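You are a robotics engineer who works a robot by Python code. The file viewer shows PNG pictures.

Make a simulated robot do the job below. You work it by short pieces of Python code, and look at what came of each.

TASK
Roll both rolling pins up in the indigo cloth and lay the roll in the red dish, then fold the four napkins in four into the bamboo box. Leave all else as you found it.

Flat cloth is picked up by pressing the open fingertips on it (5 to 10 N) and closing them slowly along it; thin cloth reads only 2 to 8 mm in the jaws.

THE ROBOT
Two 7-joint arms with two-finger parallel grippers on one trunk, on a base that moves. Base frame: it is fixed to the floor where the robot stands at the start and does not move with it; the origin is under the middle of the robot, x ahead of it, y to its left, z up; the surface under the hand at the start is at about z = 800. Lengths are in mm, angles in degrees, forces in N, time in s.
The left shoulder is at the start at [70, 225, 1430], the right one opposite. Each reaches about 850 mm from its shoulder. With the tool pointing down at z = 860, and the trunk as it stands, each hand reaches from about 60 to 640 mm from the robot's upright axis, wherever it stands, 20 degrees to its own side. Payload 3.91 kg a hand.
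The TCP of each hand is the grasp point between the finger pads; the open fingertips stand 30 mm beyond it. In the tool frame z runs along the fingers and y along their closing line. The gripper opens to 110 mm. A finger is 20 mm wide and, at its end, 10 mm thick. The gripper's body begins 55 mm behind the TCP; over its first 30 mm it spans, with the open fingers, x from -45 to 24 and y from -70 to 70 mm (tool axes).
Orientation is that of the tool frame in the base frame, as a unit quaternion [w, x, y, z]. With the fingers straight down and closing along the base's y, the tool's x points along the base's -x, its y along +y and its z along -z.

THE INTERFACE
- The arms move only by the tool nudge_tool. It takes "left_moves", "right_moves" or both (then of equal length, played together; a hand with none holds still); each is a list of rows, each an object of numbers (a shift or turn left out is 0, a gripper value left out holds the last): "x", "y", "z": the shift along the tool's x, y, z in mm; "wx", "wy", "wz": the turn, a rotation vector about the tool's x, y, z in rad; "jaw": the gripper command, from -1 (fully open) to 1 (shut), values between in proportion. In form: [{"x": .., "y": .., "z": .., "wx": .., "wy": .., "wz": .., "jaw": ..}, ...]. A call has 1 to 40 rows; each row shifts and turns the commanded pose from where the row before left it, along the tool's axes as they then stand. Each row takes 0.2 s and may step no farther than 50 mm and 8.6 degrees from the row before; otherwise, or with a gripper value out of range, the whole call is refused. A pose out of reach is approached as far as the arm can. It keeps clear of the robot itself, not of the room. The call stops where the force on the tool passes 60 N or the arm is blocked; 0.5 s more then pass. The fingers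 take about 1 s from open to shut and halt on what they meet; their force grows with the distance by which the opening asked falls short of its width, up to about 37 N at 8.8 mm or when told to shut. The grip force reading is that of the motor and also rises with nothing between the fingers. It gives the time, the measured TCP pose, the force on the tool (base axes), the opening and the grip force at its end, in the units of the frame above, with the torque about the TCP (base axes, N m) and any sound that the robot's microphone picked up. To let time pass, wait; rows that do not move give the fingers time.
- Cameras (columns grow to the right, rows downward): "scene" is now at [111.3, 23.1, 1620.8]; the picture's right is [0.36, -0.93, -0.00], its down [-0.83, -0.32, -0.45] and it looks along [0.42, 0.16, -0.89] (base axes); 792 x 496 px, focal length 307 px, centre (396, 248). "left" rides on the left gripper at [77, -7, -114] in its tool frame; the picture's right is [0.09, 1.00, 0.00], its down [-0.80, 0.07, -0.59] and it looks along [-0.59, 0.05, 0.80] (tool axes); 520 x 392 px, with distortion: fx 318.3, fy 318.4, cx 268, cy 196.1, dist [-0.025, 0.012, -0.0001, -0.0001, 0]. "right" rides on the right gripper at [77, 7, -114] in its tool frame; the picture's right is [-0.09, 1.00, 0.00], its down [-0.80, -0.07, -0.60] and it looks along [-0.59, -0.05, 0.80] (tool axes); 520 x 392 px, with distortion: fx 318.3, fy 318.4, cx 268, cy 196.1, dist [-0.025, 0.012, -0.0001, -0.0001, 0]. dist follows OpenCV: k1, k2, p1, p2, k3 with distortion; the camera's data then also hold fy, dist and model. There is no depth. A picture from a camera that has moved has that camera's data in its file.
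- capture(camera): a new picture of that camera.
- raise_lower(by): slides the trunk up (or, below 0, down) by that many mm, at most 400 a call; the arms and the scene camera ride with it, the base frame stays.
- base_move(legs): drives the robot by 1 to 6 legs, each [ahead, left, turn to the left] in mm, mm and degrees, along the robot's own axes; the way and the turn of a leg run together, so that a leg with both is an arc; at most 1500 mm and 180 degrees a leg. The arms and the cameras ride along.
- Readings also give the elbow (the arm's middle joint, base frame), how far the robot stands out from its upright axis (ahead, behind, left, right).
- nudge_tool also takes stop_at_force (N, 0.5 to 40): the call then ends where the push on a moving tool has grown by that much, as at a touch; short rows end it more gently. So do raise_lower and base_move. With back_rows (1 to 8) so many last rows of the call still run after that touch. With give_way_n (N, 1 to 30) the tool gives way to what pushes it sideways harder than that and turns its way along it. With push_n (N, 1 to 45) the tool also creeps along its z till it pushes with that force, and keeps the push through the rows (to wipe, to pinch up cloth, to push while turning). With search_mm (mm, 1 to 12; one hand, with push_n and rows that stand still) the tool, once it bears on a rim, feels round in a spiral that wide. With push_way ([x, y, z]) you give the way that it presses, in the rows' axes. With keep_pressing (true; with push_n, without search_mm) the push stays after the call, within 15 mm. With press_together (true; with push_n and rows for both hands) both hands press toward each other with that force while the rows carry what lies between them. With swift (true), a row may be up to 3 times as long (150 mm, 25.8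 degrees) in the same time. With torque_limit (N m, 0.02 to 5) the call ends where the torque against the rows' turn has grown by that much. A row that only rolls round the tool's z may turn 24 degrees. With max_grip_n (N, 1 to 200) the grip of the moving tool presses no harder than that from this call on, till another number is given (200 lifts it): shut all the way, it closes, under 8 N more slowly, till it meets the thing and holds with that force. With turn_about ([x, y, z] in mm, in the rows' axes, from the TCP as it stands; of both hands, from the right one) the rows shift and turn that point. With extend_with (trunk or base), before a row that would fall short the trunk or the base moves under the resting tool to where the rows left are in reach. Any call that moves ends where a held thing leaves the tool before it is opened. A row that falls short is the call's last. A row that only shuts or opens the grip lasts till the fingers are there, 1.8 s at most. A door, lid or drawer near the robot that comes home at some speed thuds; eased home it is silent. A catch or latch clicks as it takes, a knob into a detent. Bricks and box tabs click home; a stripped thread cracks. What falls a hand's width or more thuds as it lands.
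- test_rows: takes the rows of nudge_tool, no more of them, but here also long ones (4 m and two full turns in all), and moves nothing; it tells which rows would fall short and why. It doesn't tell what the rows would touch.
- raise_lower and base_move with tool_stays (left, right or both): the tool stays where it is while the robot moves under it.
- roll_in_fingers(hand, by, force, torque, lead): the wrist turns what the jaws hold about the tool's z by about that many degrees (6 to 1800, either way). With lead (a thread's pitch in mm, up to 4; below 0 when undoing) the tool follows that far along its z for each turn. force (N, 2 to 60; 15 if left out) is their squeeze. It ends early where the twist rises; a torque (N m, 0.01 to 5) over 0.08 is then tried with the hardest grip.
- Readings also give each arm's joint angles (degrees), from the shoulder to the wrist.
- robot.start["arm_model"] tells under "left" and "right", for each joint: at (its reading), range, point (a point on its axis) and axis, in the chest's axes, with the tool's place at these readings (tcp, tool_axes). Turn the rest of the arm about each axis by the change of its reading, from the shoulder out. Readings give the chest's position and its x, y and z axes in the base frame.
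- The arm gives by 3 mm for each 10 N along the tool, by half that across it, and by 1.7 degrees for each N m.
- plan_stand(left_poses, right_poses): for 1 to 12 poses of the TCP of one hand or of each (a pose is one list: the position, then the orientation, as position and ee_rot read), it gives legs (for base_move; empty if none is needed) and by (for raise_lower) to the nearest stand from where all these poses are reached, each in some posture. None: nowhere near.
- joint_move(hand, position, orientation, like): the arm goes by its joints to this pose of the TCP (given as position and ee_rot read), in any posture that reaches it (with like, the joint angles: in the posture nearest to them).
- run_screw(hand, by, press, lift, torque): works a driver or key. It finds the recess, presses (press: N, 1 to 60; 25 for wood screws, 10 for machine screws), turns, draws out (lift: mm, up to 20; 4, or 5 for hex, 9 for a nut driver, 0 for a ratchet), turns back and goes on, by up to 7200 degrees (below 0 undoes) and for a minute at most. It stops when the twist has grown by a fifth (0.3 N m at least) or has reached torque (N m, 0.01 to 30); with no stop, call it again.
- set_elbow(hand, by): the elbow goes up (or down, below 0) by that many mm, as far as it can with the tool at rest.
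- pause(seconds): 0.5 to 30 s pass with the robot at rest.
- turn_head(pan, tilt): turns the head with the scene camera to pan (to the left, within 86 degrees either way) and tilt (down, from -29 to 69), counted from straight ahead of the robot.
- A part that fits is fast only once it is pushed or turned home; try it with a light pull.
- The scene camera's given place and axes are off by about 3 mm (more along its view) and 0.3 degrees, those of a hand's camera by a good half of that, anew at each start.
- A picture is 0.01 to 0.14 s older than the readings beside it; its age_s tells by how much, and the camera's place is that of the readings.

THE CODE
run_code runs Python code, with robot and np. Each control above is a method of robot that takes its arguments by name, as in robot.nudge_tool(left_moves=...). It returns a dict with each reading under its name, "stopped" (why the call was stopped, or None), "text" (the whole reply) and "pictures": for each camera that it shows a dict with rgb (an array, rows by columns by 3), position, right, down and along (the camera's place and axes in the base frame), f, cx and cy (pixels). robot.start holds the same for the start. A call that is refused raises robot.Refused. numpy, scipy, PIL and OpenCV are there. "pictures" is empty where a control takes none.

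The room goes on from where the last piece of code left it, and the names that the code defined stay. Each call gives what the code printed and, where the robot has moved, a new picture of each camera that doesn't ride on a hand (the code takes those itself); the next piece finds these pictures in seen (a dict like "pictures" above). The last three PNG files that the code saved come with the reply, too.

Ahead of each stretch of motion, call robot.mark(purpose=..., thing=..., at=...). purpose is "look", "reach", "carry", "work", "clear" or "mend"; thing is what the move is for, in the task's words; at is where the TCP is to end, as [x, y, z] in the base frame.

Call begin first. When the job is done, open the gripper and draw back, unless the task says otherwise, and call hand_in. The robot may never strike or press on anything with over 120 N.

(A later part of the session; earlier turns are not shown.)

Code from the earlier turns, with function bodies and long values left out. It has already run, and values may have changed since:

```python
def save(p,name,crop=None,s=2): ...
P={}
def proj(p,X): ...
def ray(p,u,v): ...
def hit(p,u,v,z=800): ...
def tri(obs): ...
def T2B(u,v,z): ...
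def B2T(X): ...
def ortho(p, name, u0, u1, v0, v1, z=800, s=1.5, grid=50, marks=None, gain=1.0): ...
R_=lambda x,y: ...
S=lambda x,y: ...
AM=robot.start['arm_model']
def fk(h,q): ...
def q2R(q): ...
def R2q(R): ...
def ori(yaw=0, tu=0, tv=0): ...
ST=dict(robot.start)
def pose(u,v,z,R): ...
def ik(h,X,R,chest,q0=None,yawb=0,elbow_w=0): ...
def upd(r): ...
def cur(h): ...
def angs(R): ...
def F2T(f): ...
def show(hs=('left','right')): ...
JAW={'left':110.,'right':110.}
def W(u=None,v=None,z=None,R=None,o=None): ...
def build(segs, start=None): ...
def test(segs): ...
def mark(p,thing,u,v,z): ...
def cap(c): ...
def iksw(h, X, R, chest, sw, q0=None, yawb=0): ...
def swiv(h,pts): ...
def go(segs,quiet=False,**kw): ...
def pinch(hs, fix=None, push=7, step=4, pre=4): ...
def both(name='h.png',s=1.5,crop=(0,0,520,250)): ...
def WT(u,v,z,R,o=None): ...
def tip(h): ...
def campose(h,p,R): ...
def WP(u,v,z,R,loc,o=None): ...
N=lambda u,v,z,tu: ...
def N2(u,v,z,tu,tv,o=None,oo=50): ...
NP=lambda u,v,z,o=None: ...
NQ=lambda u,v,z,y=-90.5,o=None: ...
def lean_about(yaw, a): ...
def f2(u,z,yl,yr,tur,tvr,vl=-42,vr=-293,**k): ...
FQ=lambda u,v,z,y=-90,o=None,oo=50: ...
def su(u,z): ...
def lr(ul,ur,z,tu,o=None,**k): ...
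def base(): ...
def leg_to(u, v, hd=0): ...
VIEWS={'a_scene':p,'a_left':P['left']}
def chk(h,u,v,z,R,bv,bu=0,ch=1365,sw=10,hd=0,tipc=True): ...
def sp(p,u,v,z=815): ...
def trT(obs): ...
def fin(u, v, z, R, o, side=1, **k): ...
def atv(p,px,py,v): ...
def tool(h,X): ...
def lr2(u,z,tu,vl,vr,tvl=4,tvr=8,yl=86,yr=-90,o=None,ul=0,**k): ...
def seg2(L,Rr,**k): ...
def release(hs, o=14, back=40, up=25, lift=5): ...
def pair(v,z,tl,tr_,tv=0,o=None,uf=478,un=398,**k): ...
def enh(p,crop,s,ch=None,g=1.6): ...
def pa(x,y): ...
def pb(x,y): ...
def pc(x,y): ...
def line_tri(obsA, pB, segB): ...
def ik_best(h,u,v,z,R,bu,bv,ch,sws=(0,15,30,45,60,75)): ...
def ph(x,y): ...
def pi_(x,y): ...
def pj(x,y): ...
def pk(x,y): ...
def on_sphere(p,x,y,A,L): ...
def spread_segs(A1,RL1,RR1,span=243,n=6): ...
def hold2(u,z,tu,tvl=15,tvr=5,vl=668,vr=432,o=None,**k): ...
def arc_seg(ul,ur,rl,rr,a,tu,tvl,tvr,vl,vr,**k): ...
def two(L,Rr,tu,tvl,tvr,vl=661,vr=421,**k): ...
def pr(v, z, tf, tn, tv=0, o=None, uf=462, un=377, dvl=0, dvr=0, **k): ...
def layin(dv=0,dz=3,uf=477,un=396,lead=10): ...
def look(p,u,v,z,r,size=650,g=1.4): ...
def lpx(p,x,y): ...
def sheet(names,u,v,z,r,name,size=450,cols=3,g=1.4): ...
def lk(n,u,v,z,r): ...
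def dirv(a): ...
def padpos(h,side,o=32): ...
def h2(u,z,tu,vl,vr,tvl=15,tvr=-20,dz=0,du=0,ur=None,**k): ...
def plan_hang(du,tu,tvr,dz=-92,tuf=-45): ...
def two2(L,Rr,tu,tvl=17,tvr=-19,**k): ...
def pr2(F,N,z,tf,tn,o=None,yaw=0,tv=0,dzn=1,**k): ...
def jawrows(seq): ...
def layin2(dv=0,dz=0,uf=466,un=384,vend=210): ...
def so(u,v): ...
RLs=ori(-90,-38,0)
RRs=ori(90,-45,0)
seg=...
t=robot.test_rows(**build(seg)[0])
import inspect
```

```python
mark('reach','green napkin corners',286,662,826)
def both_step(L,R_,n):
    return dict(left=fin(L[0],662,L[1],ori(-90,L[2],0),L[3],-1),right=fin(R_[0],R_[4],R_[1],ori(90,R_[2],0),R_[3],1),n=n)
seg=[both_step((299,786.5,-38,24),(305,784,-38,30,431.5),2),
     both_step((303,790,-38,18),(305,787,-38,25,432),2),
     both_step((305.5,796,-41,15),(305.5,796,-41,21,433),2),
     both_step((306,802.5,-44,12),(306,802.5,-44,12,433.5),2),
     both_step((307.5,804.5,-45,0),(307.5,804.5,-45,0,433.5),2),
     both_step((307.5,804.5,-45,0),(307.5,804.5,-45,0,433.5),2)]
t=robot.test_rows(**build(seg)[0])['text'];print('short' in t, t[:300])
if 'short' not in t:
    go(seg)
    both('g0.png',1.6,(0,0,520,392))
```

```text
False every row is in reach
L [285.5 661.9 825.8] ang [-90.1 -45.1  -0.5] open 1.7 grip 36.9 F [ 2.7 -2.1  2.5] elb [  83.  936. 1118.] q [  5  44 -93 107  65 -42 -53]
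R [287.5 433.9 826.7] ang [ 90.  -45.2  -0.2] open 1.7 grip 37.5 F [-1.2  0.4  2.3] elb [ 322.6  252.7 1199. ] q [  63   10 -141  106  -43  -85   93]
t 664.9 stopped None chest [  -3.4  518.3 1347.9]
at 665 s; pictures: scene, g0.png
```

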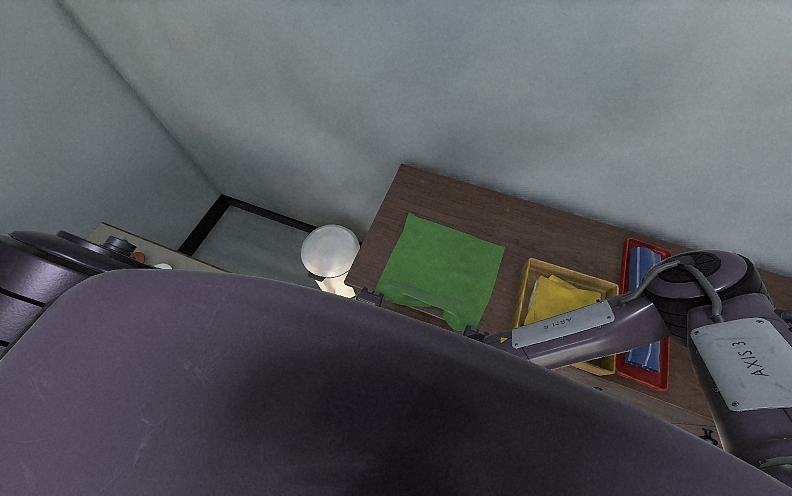

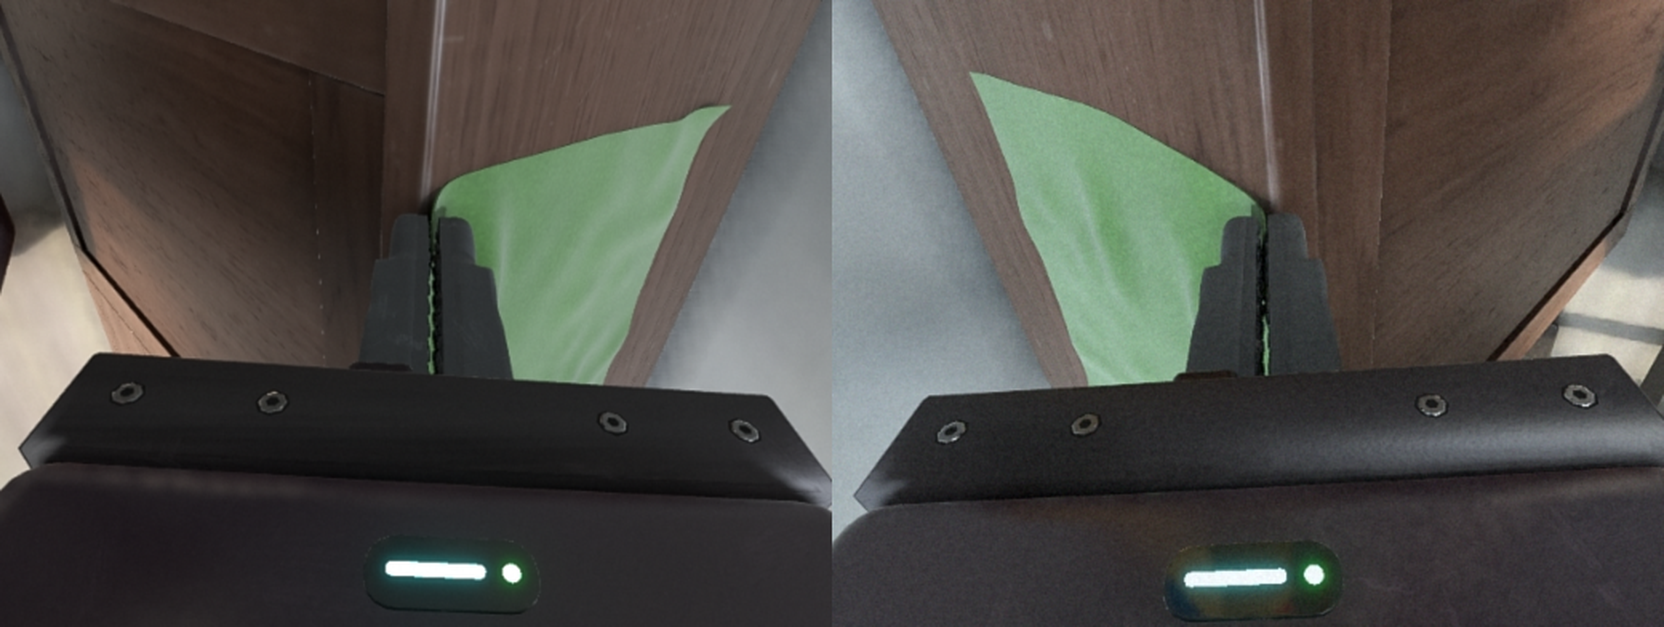

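```python
print(tip('left'),tip('right'))
segA=[h2(304,850,-32,664,425,6,-3),h2(298,896,-14,668,415,16,-10)]
segB=[h2(305,905,2,668,414,20,-14),h2(330,914,18,668,414,22,-15),h2(380,900,28,668,414,22,-15),h2(430,856,35,668,414,22,-15),h2(468,816,40,668,414,22,-15)]
print(robot.test_rows(**build(segA)[0])['text'])
rows,op,tr=build(segA+segB);print(len(rows['left_moves']))
print(robot.test_rows(**rows)['text'])
```

```text
[306.8 662.1 804.6] [308.8 433.9 805.6]
every row is in reach
17
left hand would fall short: row 16, 17 (row 16: joint 3 at its end (1 is at the shoulder); short by 4.0 mm and 0.0 degrees; another posture of the arm reaches the last pose; with extend_with the robot looks for a place from which the rows are in reach)
right hand would fall short: row 16, 17 (row 16: joint 3 at its end (1 is at the shoulder); short by 9.0 mm and 1.0 degrees; another posture of the arm reaches the last pose; with extend_with the robot looks for a place from which the rows are in reach)
at 665 s; pictures: scene
```

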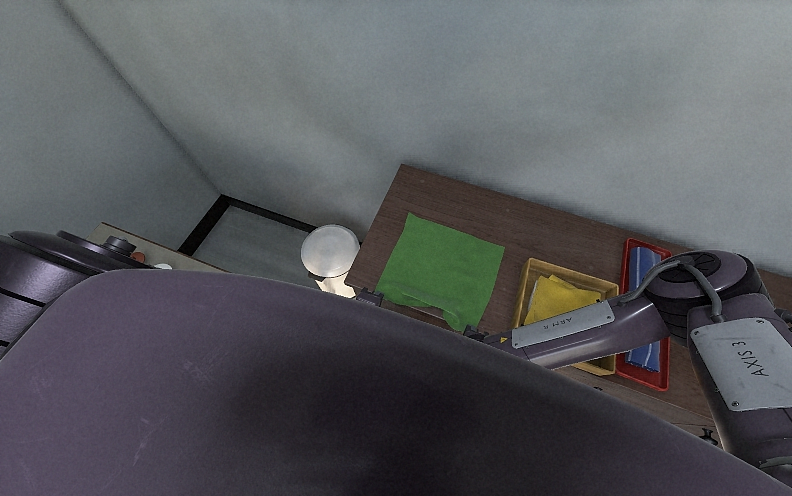

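```python
for tu_end,tvl,tvr in((35,22,-15),(32,22,-15),(35,15,-10),(38,15,-10),(30,22,-15)):
    segB=[h2(305,905,2,668,414,20,-14),h2(330,914,16,668,414,tvl,tvr),h2(380,900,25,668,414,tvl,tvr),h2(430,856,tu_end-3,668,414,tvl,tvr),h2(468,816,tu_end,668,414,tvl,tvr),h2(490,850,tu_end,668,414,tvl,tvr)]
    print(tu_end,tvl,tvr,robot.test_rows(**build(segA+segB)[0])['text'][:330])
for h,v,R in(('left',668,ori(-90,38,22)),('right',414,ori(90,38,-15))):
    for ch in(1348,1300,1260):
        w=WT(468,v,816,R)
        q0=np.array(ST[h+'_joint angles'],float)
        for sw in(30,45,60,75):
            try:
                q,e,el=iksw(h,T2B(w['u'],w['v'],w['z']),R,T2B(-3,518,ch),sw,q0=q0,yawb=9.4)
                print(h,ch,sw,q,round(e,1),np.round(B2T(el)))
            except Exception as ex: print(ex)
print(AM['left']['range'],AM['right']['range'])
print(list(VIEWS.keys()) if isinstance(VIEWS,dict) else len(VIEWS))
```

```text
35 22 -15 left hand would fall short: row 16, 18 (row 16: joint 3 at its end (1 is at the shoulder); short by 13.0 mm and 1.0 degrees; another posture of the arm reaches the last pose; with extend_with the robot looks for a place from which the rows are in reach)
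right hand would fall short: row 16, 17, 18 (row 16: joint 3 at its end (1 i
32 22 -15 left hand would fall short: row 18 (row 18: joint 3 at its end (1 is at the shoulder); short by 20.0 mm and 0.0 degrees; another posture of the arm reaches the last pose; with extend_with the robot looks for a place from which the rows are in reach)
right hand would fall short: row 16, 18 (row 16: joint 3 at its end (1 is at the
35 15 -10 left hand would fall short: row 16, 17 (row 16: joint 3 at its end (1 is at the shoulder); short by 19.0 mm and 1.0 degrees; another posture of the arm reaches the last pose; with extend_with the robot looks for a place from which the rows are in reach)
right hand would fall short: row 16, 17 (row 16: joint 3 at its end (1 is at
38 15 -10 left hand would fall short: row 15, 16, 17, 18 (row 15: joint 3 at its end (1 is at the shoulder); short by 5.0 mm and 0.0 degrees; another posture of the arm reaches the last pose; with extend_with the robot looks for a place from which the rows are in reach)
right hand would fall short: row 15, 16, 18 (row 15: joint 3 at its e
30 22 -15 every row is in reach
left 1348 30 [  48    8  -86   17   99 -195 -177] 65.4 [ 409.  707. 1148.]
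left 1348 45 [  56    4 -159    5   28 -267 -251] 0.0 [ 423.  696. 1166.]
left 1348 60 [  57    4 -159    6   28 -268 -251] 0.0 [ 425.  698. 1170.]
left 1348 75 [  58    5 -159    8   28 -269 -251] 0.0 [ 428.  699. 1173.]
left 1300 30 [  56    5 -149    1   59 -257 -221] 0.0 [ 424.  701. 1119.]
left 1300 45 [  58    6 -151    4   60 -260 -220] 0.0 [ 429.  706. 1125.]
left 1300 60 [  59    7 -153    7   60 -262 -220] 0.0 [ 433.  709. 1132.]
left 1300 75 [  60    8 -155    9   60 -264 -220] 0.0 [ 438.  712. 1138.]
left 1260 30 [  58    6 -133    4   77 -242 -200] 0.0 [ 433.  701. 1092.]
left 1260 45 [  60    8 -137    7   77 -246 -200] 0.0 [ 437.  707. 1097.]
left 1260 60 [  61    9 -141   10   77 -250 -201] 0.0 [ 441.  713. 1104.]
left 1260 75 [  63    9 -146   12   77 -255 -201] 0.0 [ 446.  717. 1111.]
right 1348 30 [ 49  -5  18  11 -27 -99 -64] 0.0 [ 350.  259. 1166.]
right 1348 45 [ 50  -5  17   9 -27 -98 -64] 0.0 [ 353.  257. 1170.]
right 1348 60 [ 51  -4  17   8 -27 -97 -64] 0.0 [ 355.  255. 1174.]
right 1348 75 [ 51  -4  17   6 -27 -97 -64] 0.0 [ 357.  253. 1177.]
right 1300 30 [  47    1   -4   25 -117  -67   27] 70.2 [ 342.  234. 1112.]
right 1300 45 [  49    2  -10   22 -113  -62   22] 63.1 [ 348.  230. 1121.]
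right 1300 60 [  52    3  -16   20 -109  -56   19] 57.3 [ 354.  227. 1130.]
right 1300 75 [  54    4  -24   18 -106  -49   16] 52.6 [ 360.  226. 1140.]
right 1260 30 [  51    1   -7   27 -127  -60   38] 62.3 [ 353.  233. 1086.]
right 1260 45 [  53    3  -14   25 -121  -54   31] 54.5 [ 357.  227. 1095.]
right 1260 60 [  55    4  -22   23 -116  -47   26] 48.0 [ 363.  223. 1105.]
right 1260 75 [  58    5  -31   21 -112  -39   22] 42.7 [ 368.  221. 1115.]
[[-66.0, 170.0], [-23.0, 147.0], [-147.0, 147.0], [2.0, 144.0], [-84.0, 84.0], [-115.0, 115.0], [-172.0, 172.0]] [[-66.0, 170.0], [-23.0, 147.0], [-147.0, 147.0], [2.0, 144.0], [-84.0, 84.0], [-115.0, 115.0], [-172.0, 172.0]]
['a_scene', 'a_left', 'b_scene', 'b_left', 'c_scene', 'c_left', 'c_right', 'd_left', 'd_right', 'e_left', 'e_scene', 'f_left', 'g_left', 'g_right', 'g_scene', 'h_left', 'i_left', 'i_right', 'i_scene', 'j_right', 'k_right', 'k_scene', 'k_left', 'm_right', 'm_left', 'rh_left', 'rh_right', 'box2_scene', 'y1_left', 'y1_right', 'y1_scene', 'g2_left', 'g2_right', 'g3_left', 'g3_right', 'g3_scene', 'g4_left', 'g4_right', 'g4_scene', 'g5_left', 'g5_right', 'g5_scene', 'g6_right', 'g7_left', 'g7_right', 'g7_scene', 'g8_right', 'g9_right', 'g10_left', 'g10_right', 'g10_scene', 'g11_left', 'g11_right', 'g11_scene', 'g12_left', 'g12_right', 'g12_scene', 'g13_left', 'g13_right', 'g14_left', 'g14_right']
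at 665 s; pictures: scene
```

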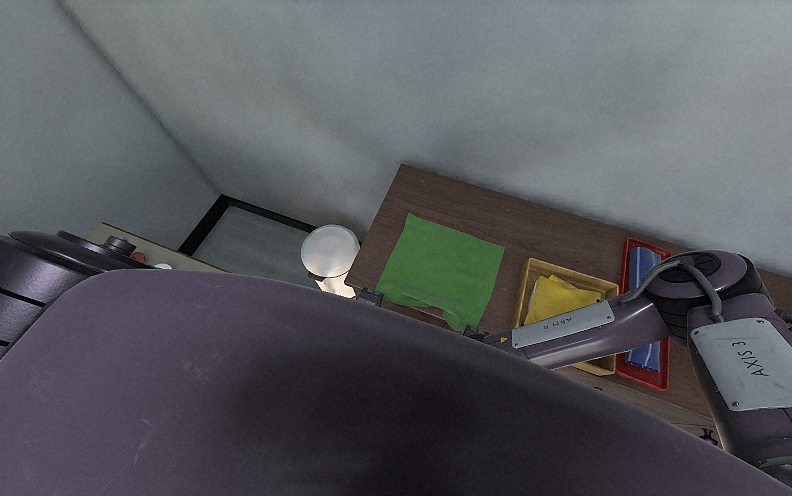

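```python
mark('work','fold green napkin',290,668,925)
segA=[h2(304,850,-32,664,425,6,-3),h2(298,896,-14,668,416,16,-10)]
go(segA)
both('g0.png',1.6,(0,0,520,392))
ortho(cap('scene'),'g1.png',260,620,350,770,z=802)
```

```text
L [291.4 676.1 923. ] ang [-90.1 -14.2  16.5] open 1.7 grip 37.1 F [ 1.2 -0.4  0.5] elb [ 106.2 1015.3 1232. ] q [ 16  69 -58 131 -43 -38  29]
R [290.5 410.3 923.4] ang [ 90.1 -13.8 -10.1] open 1.7 grip 37.3 F [-0.9  0.5 -0.6] elb [ 313.9  126.4 1336. ] q [  90   36 -136  130  -37  -39   76]
t 666.4 stopped None chest [  -2.2  517.6 1349.6]
at 667 s; pictures: scene, g0.png, g1.png
```

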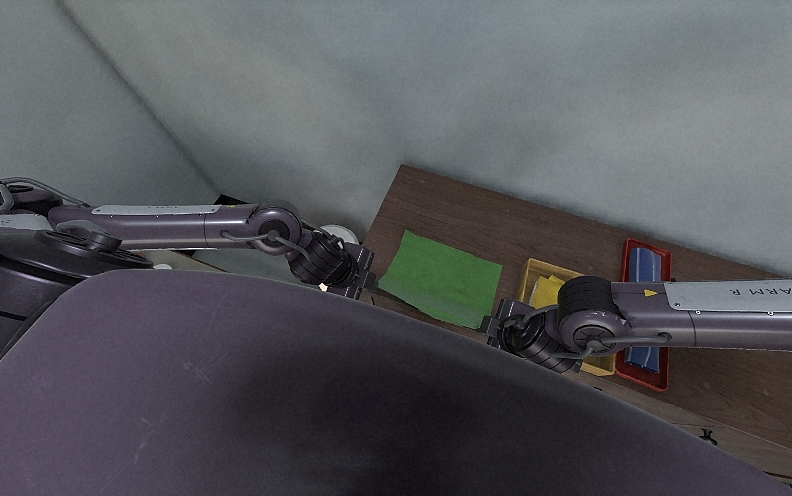

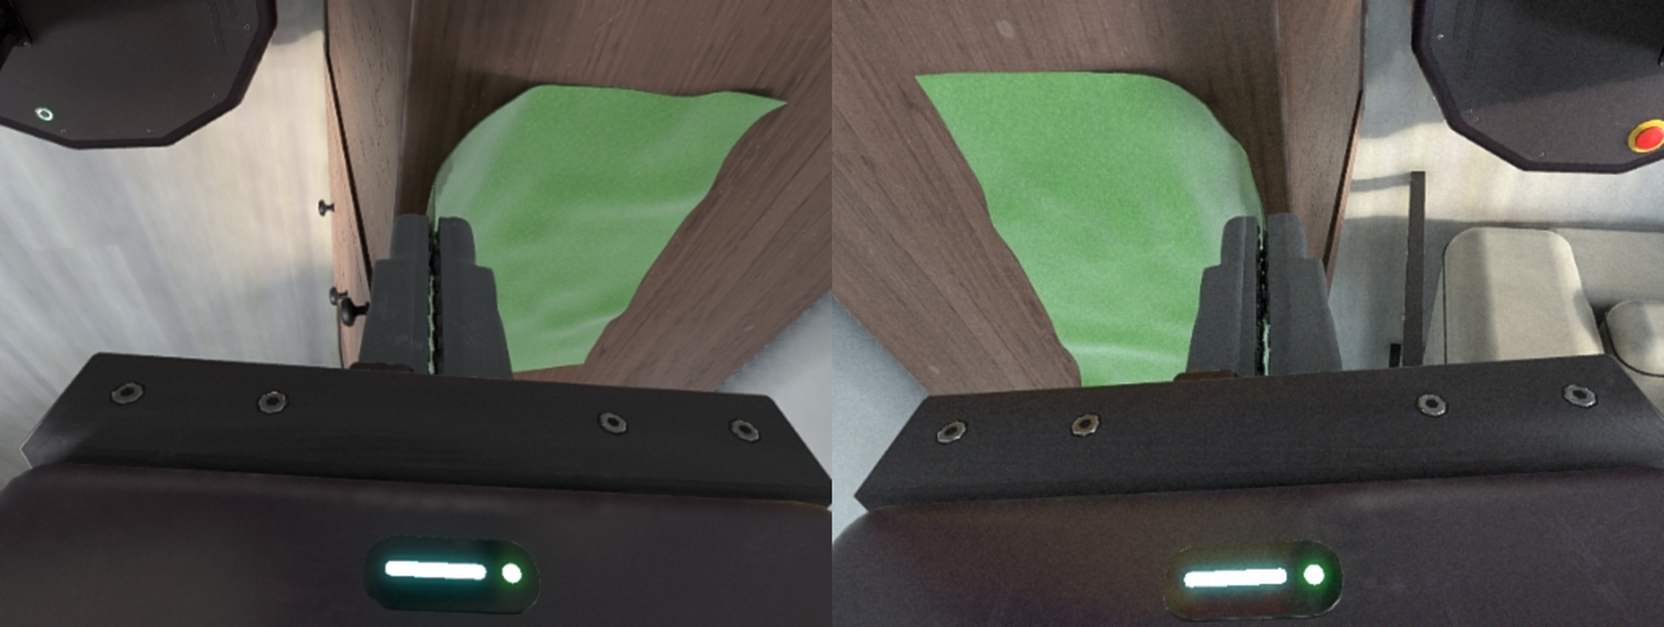

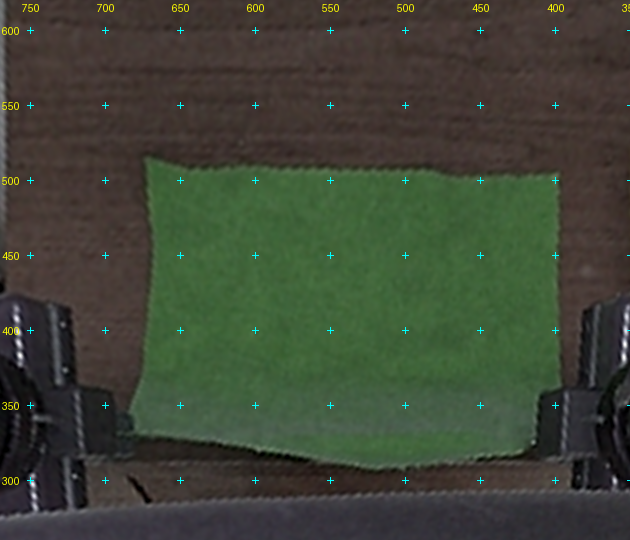

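```python
segA=[h2(289,921,0,667,411,18,-12,ur=292,s=16)]
segB=[h2(330,922,15,666,410,18,-12),h2(362,914,22,666,410,18,-12),h2(410,866,27,665,409,18,-12),h2(463,815,31,665,409,18,-12),h2(485,850,31,665,409,18,-12)]
t=robot.test_rows(**build(segA+segB)[0])['text'];print(t)
go(segA)
both('g0.png',1.6,(0,0,520,392))
ortho(cap('scene'),'g1.png',260,620,350,770,z=802)
```

```text
right hand would fall short: row 11 (row 11: joint 3 at its end (1 is at the shoulder); short by 21.0 mm and 0.0 degrees; another posture of the arm reaches the last pose; with extend_with the robot looks for a place from which the rows are in reach)
L [289.2 676.8 950. ] ang [-89.9   0.   18.1] open 1.7 grip 37.5 F [-0.  -1.5  1.6] elb [ 137.8 1004.  1222. ] q [ 26  64 -54 128 -69 -23  47]
R [292.  405.2 950.7] ang [ 89.9   0.1 -11.8] open 1.7 grip 36.9 F [ 0.5  0.9 -1.1] elb [ 289.2   94.  1341. ] q [  90   45 -125  129  -49  -18   75]
t 667.6 stopped None chest [  -2.2  518.3 1350. ]
at 668 s; pictures: scene, g0.png, g1.png
```

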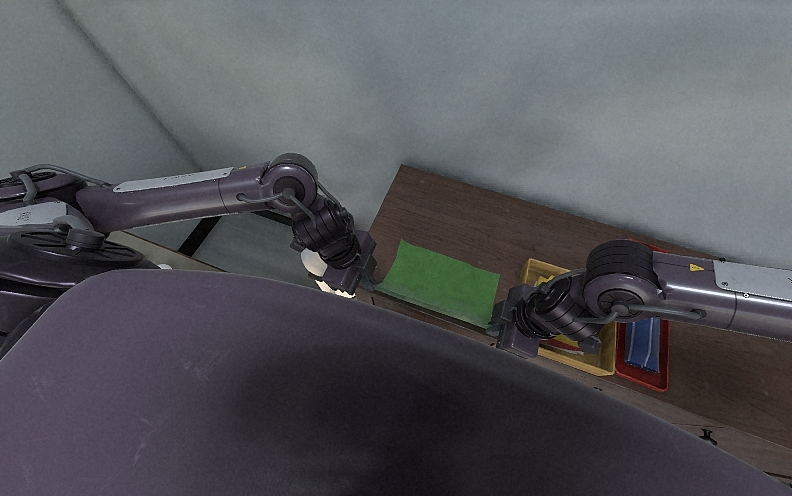

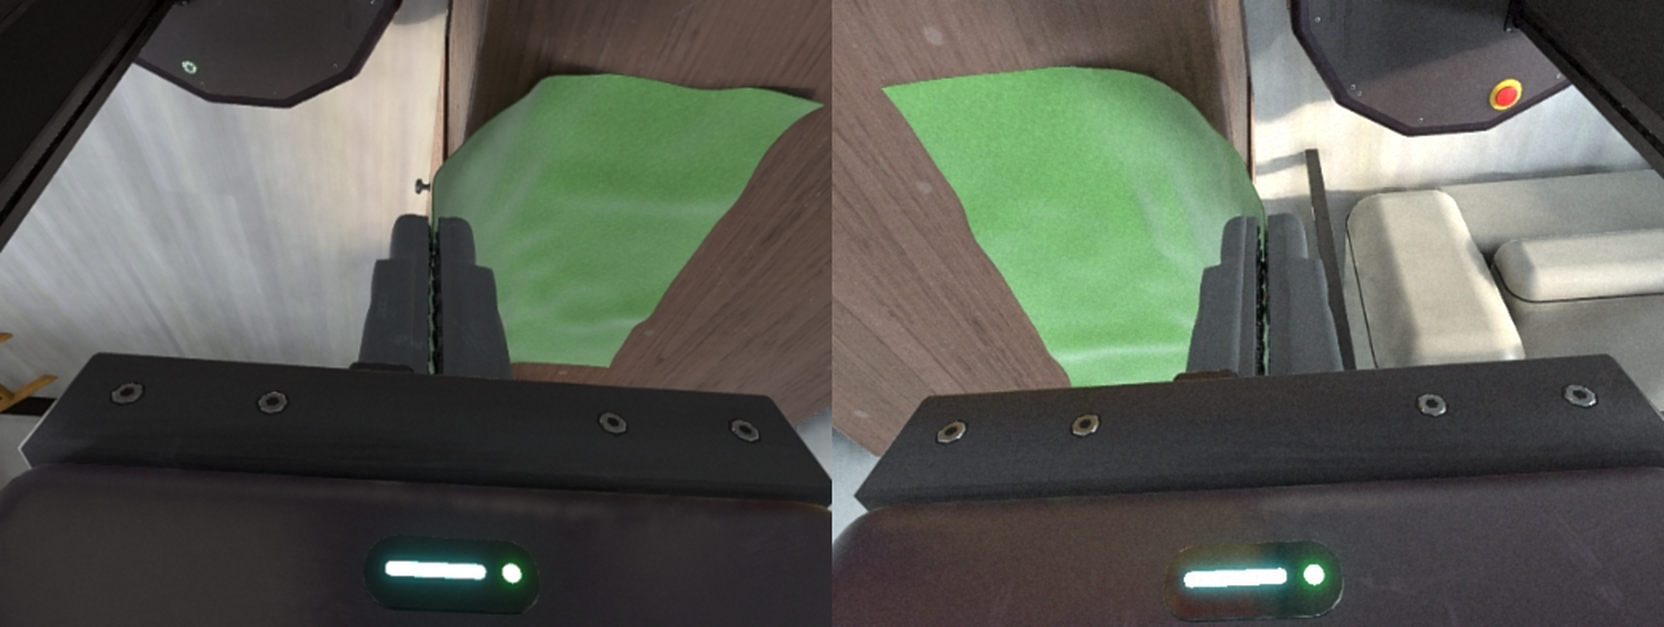

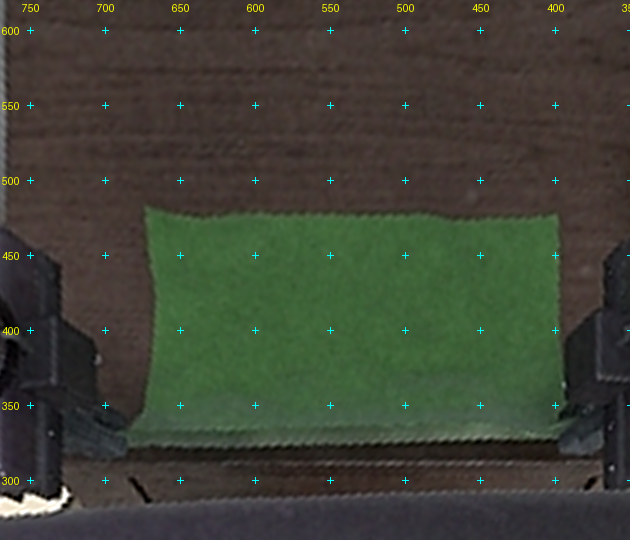

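```python
pl,pr_,ps=cap('left'),cap('right'),cap('scene')
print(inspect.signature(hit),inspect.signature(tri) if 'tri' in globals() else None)
for z in(801,806,812):
    print(z,'L',B2T(hit(pl,823/1.6,104/1.6,z)),'R',B2T(hit(pr_,(883-832)/1.6,88/1.6,z)))
for tue in(31,29,27):
  for rel in((478,840),(472,850),(466,860)):
    segB=[h2(330,921,14,666,410,18,-12),h2(362,913,21,666,410,18,-12),h2(410,866,26,665,409,18,-12),h2(461,815,tue,665,409,18,-12),h2(rel[0],rel[1],tue,665,409,18,-12)]
    print(tue,rel,robot.test_rows(**build(segB)[0])['text'][:150])
```

```text
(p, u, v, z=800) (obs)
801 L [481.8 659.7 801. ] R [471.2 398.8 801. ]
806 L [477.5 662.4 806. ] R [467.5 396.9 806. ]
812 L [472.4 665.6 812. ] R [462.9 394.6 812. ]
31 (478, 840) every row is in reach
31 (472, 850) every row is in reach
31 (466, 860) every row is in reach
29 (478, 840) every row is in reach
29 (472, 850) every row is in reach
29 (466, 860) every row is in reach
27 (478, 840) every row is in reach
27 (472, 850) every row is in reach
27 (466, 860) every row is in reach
at 668 s; pictures: scene
```

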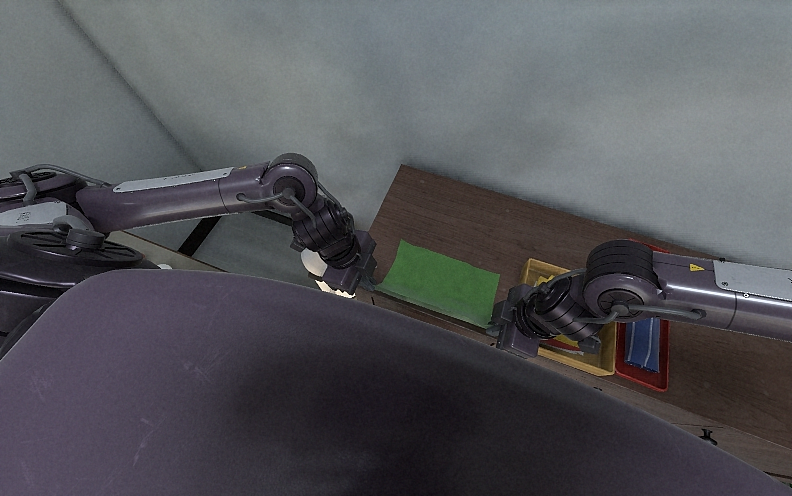

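```python
mark('work','fold green napkin',474,671,840)
segB=[h2(328,920,14,666,410,18,-12,s=22),h2(360,912,21,665,409,18,-12,s=22),h2(408,865,26,664,408,18,-12,s=22),h2(440,834,29,663,408,18,-12,s=18),h2(456,818,31,663,408,18,-12,s=12)]
t=robot.test_rows(**build(segB)[0])['text'];print(t)
if 'short' not in t:
    go(segB)
    print(tip('left'),tip('right'))
    both('g0.png',1.6,(0,0,520,392))
    ortho(cap('scene'),'g1.png',260,620,350,770,z=802)
```

```text
every row is in reach
L [470.7 671.7 842.2] ang [-90.2  31.9  19.8] open 1.7 grip 37.2 F [0.9 0.5 0.7] elb [ 339.3  751.7 1230. ] q [  69    5 -132   28  -69   56   26]
R [471.8 402.3 842.5] ang [ 90.2  31.2 -13.3] open 1.7 grip 36.9 F [ 2.4  0.4 -1.2] elb [ 347.4  304.4 1247. ] q [  73    0 -139   35  -59   56   43]
t 671.7 stopped None chest [   0.7  517.8 1348.7]
[455.6 663.  817.8] [456.6 408.3 817.3]
at 672 s; pictures: scene, g0.png, g1.png
```

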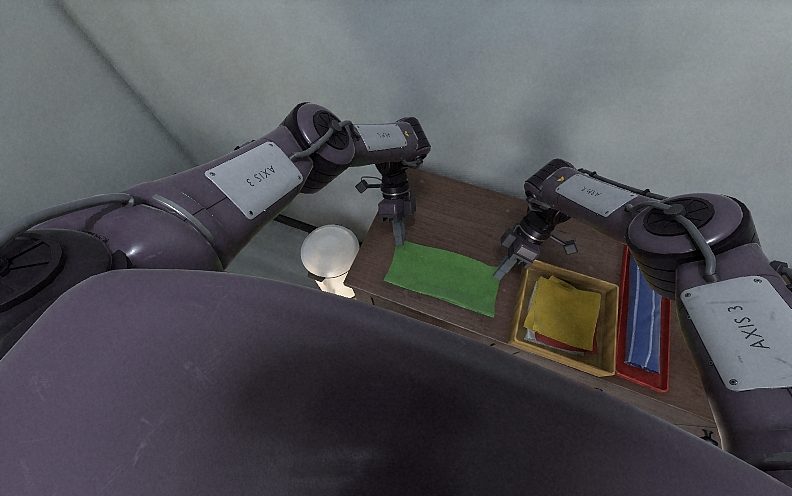

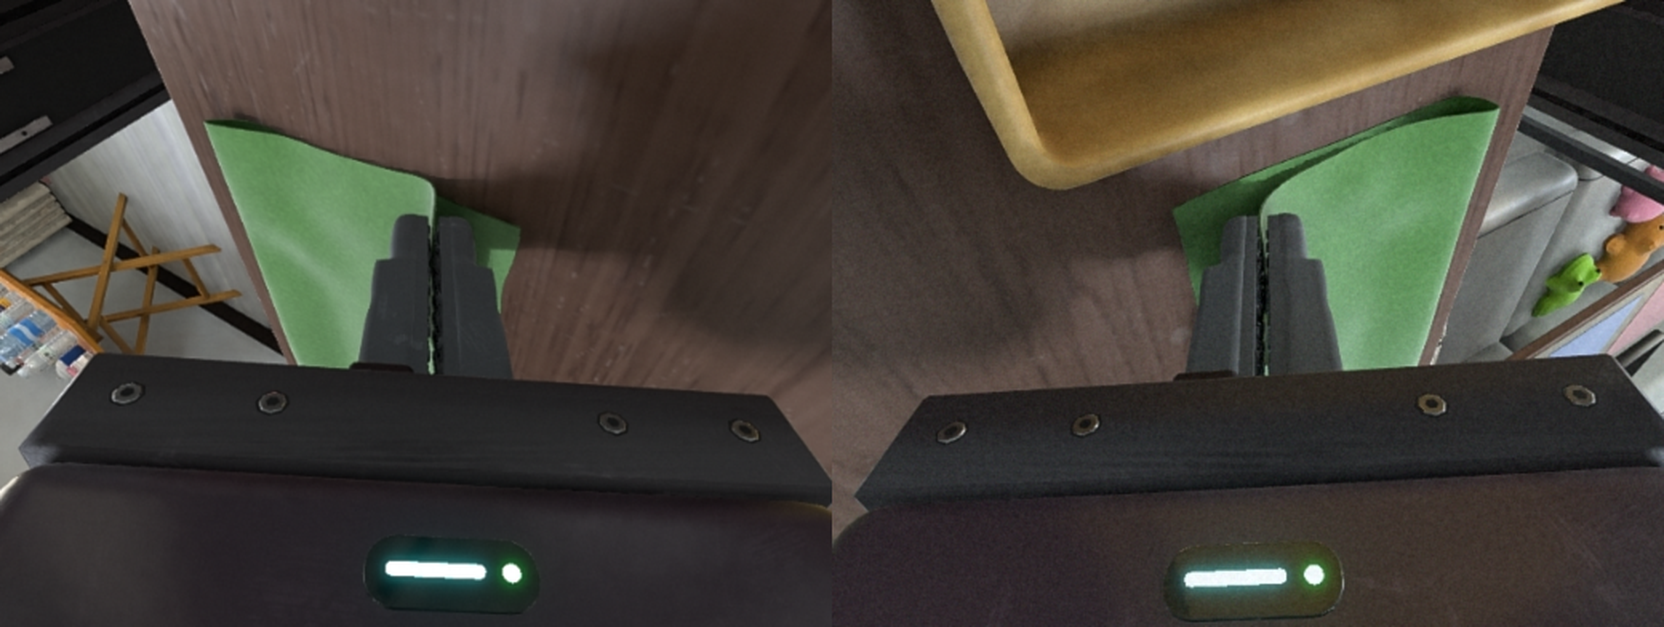

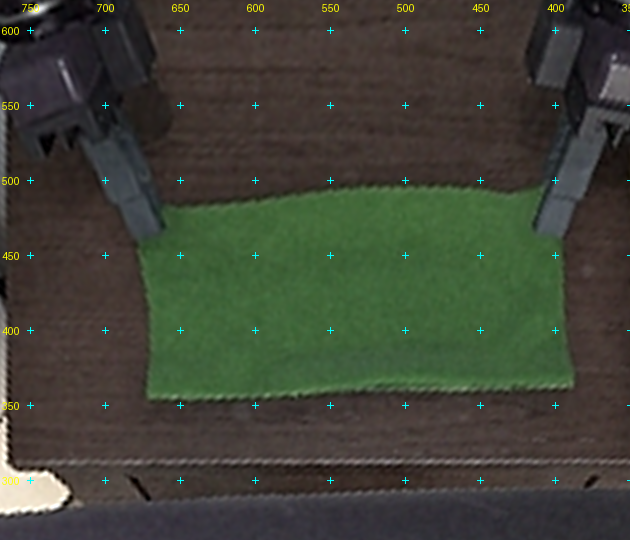

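```python
pl,pr_,ps=cap('left'),cap('right'),cap('scene')
for z in(801,806,812):
    print(z,'Lhem',B2T(hit(pl,521/1.6,228/1.6,z)),'Rhem',B2T(hit(pr_,(1173-832)/1.6,208/1.6,z)),'Lfold',B2T(hit(pl,205/1.6,121/1.6,z)),'Rfold',B2T(hit(pr_,(1499-832)/1.6,107/1.6,z)))
ortho(pl,'g2.png',320,520,560,720,z=802,s=4)
ortho(pr_,'g3.png',320,520,360,520,z=802,s=4)
enh(ps,(370,220,530,330),6).save('g1.png') if hasattr(enh(ps,(370,220,530,330),6),'save') else None
```

```text
801 Lhem [480.3 666.9 801. ] Rhem [479.  397.1 801. ] Lfold [334.8 655.6 801. ] Rfold [330.6 405.9 801. ]
806 Lhem [481.9 671.8 806. ] Rhem [480.7 393.4 806. ] Lfold [342.8 661.  806. ] Rfold [338.2 401.8 806. ]
812 Lhem [483.9 677.7 812. ] Rhem [482.7 388.9 812. ] Lfold [352.4 667.5 812. ] Rfold [347.3 396.9 812. ]
at 672 s; pictures: g2.png, g3.png, g1.png
```

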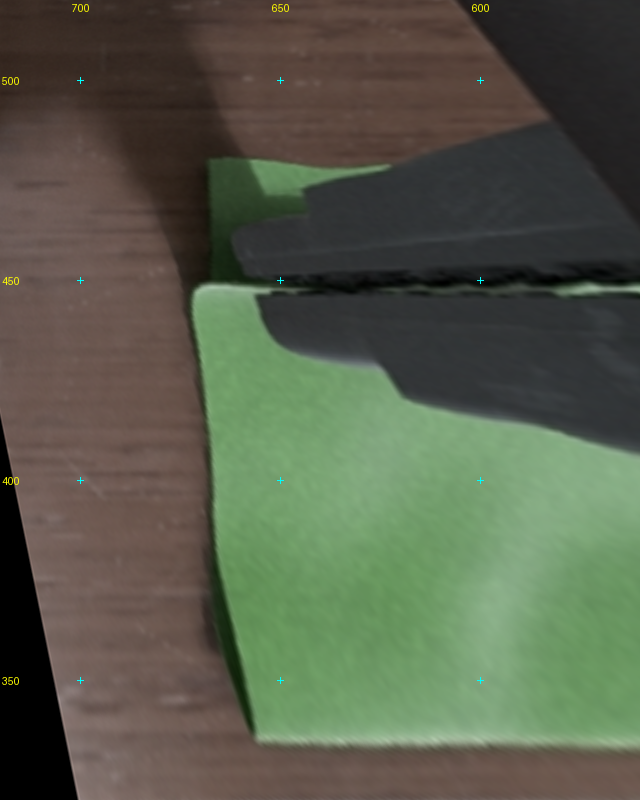

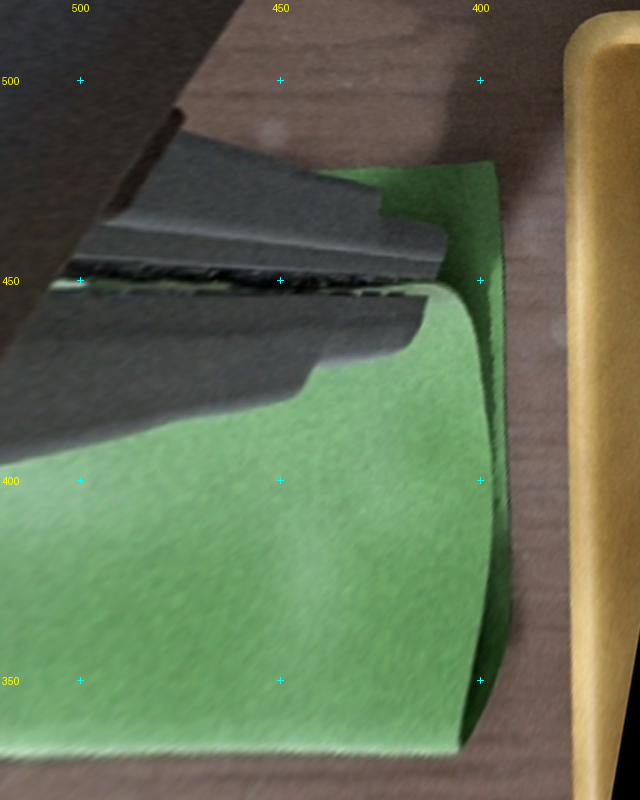

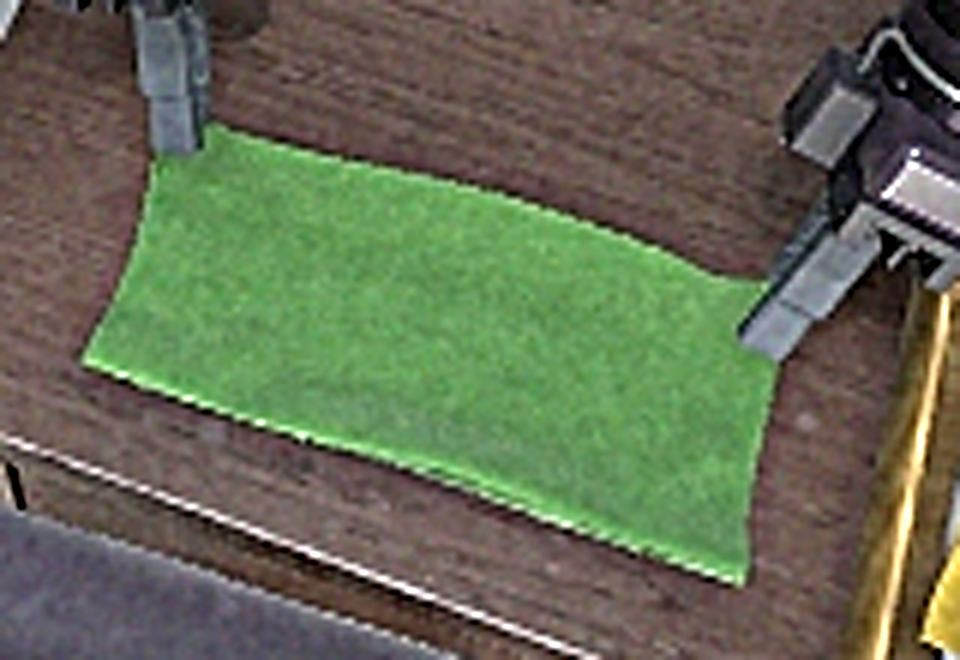

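```python
mark('clear','green napkin',488,678,874)
def h2o(u,z,tu,vl,vr,tvl,tvr,o,**k):
    return dict(left=WT(u,vl,z,ori(-90,tu,tvl),o),right=WT(u,vr,z,ori(90,tu,tvr),o),**k)
seg=[h2o(456,821,31,663,408,18,-12,14,n=3),h2o(469,835,30,667,405,18,-12,14,n=2),h2o(478,850,26,670,402,17,-11,14,n=2)]
t=robot.test_rows(**build(seg)[0])['text'];print(t)
if 'short' not in t:
    go(seg)
    both('g0.png',1.6,(0,0,520,392))
    ortho(cap('scene'),'g1.png',300,560,360,720,z=806,s=2.5)
```

```text
every row is in reach
L [491.  678.6 875.6] ang [-89.7  27.   18.2] open 13.9 grip 0.1 F [ 0.4 -0.6 -0.2] elb [ 346.   792.1 1257. ] q [  74   13 -118   38  -73   41   26]
R [491.  395.8 876.4] ang [ 90.   26.6 -12.1] open 13.9 grip 0.0 F [ 0.3 -0.5 -0.4] elb [ 356.4  273.5 1280. ] q [  79    7 -131   45  -62   46   43]
t 674.2 stopped None chest [   1.   517.7 1348.7]
at 674 s; pictures: scene, g0.png, g1.png
```

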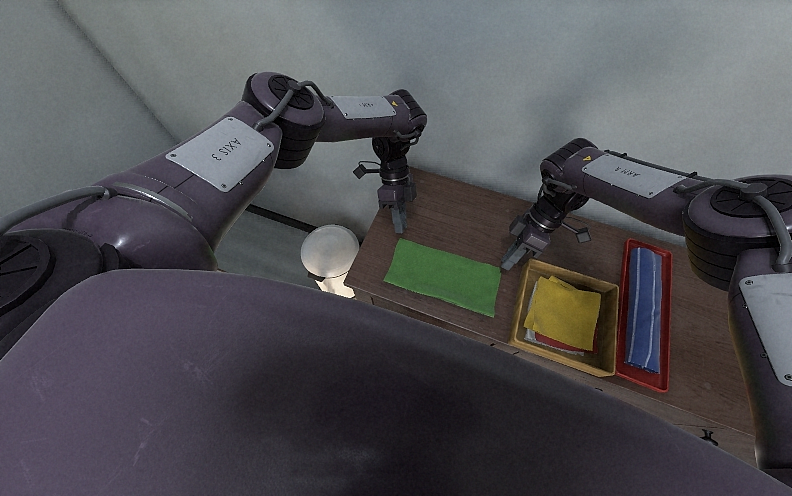

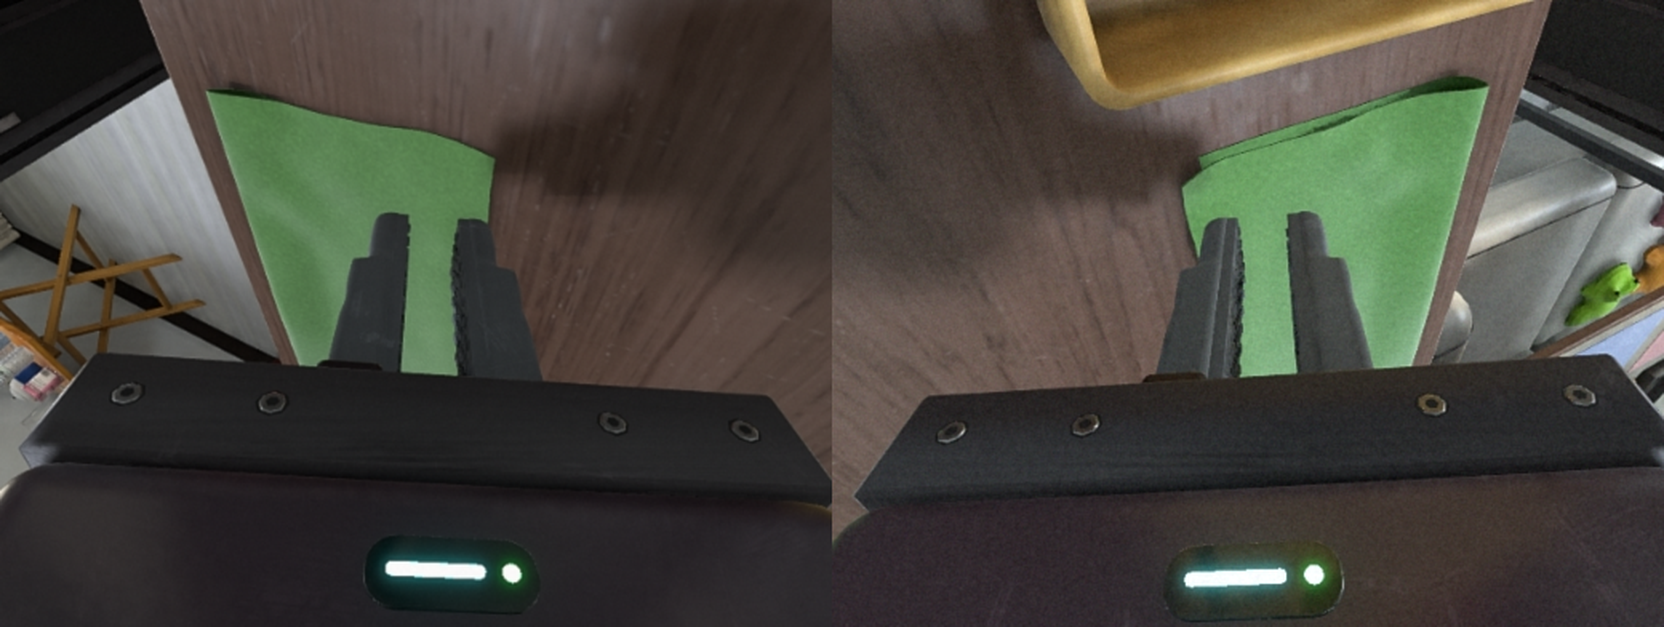

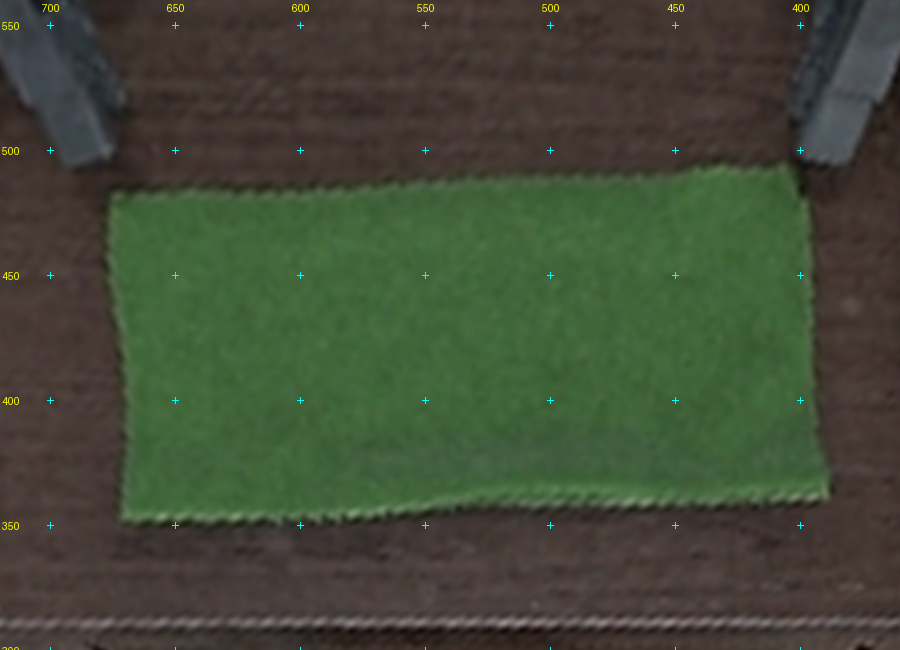

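```python
pl,pr_,ps=cap('left'),cap('right'),cap('scene')
for z in(801,806,814):
    print(z,'Ltop',B2T(hit(pl,495/1.6,158/1.6,z)),'Rlow',B2T(hit(pr_,(1199-832)/1.6,158/1.6,z)),'Rtop',B2T(hit(pr_,(1182-832)/1.6,189/1.6,z)),'Lfold',B2T(hit(pl,207/1.6,90/1.6,z)),'Rfold',B2T(hit(pr_,(1487-832)/1.6,87/1.6,z)))
mark('clear','green napkin',491,678,967)
upd(robot.raise_lower(by=92));show()
F=(458,536);N=(376,532)
mid=dict(right=WT(480,465,905,ori(45,12,-6),78),left=WT(410,610,905,ori(-45,-4,9),78),ramp=True)
seg=[mid,dict(pr2(F,N,850,4,-24,78),ramp=True)]
rows,op,tr=build(seg);print(len(rows['left_moves']))
print(robot.test_rows(**rows)['text'])
```

```text
801 Ltop [480.9 671.  801. ] Rlow [479.1 397.1 801. ] Rtop [487.6 407.6 801. ] Lfold [338.  658.1 801. ] Rfold [335.9 404.  801. ]
806 Ltop [482.5 674.7 806. ] Rlow [480.7 394.1 806. ] Rtop [489.  404.3 806. ] Lfold [344.2 662.2 806. ] Rfold [341.9 400.8 806. ]
814 Ltop [485.1 680.6 814. ] Rlow [483.3 389.3 814. ] Rtop [491.2 399.  814. ] Lfold [354.2 668.8 814. ] Rfold [351.5 395.6 814. ]
L [491.6 677.5 967.3] ang [-89.5  26.9  18.3] open 13.9 grip 0.1 F [-0.   0.4  1. ] elb [ 346.2  793.1 1351. ] q [  74   13 -120   39  -72   42   28]
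R [491.1 395.5 967.9] ang [ 90.   26.7 -12.2] open 13.9 grip 0.0 F [1.4 0.4 0. ] elb [ 355.3  272.6 1369. ] q [  79    7 -130   44  -64   46   42]
t 676.0 stopped None chest [   1.6  517.7 1439.5]
14
every row is in reach
at 676 s; pictures: scene
```

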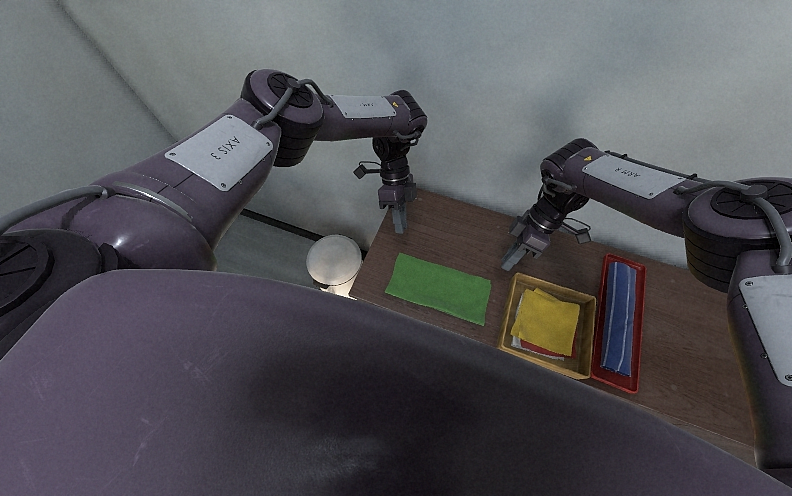

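```python
F=(458,536);N=(376,533)
mid=dict(right=WT(478,468,900,ori(45,14,-6),60),left=WT(405,608,900,ori(-45,-8,9),60),ramp=True)
seg=[mid,dict(pr2(F,N,835,4,-24,78,dzn=4),ramp=True)]
rest=[pr2(F,N,804,4,-24,78,dzn=4),pr(534,840,2,-26,uf=462,un=380),pr(534,930,0,-27,uf=465,un=383)]
rows,op,tr=build(seg+rest);print(len(rows['left_moves']))
t=robot.test_rows(**rows)['text'];print(t)
if 'short' not in t:
    mark('reach','green napkin middle line',460,536,834)
    go(seg)
    both('g0.png',1.6,(0,0,520,392))
    ortho(cap('scene'),'g1.png',300,560,360,720,z=806,s=2.5)
```

```text
18
every row is in reach
L [363.6 534.4 866.5] ang [ -0.1 -24.2   0.4] open 77.5 grip 0.0 F [ 3.  -1.1  0.3] elb [ 242.4  839.7 1219. ] q [ 40  23 -99  88 -24 -61 120]
R [460.5 536.5 865.2] ang [-0.2  3.7  0.1] open 77.5 grip 0.1 F [ 0.5 -0.9 -0.2] elb [ 310.   354.1 1279. ] q [  58   -8 -103   34  -62   -9  134]
t 680.0 stopped None chest [  -0.3  518.3 1440.3]
at 680 s; pictures: scene, g0.png, g1.png
```

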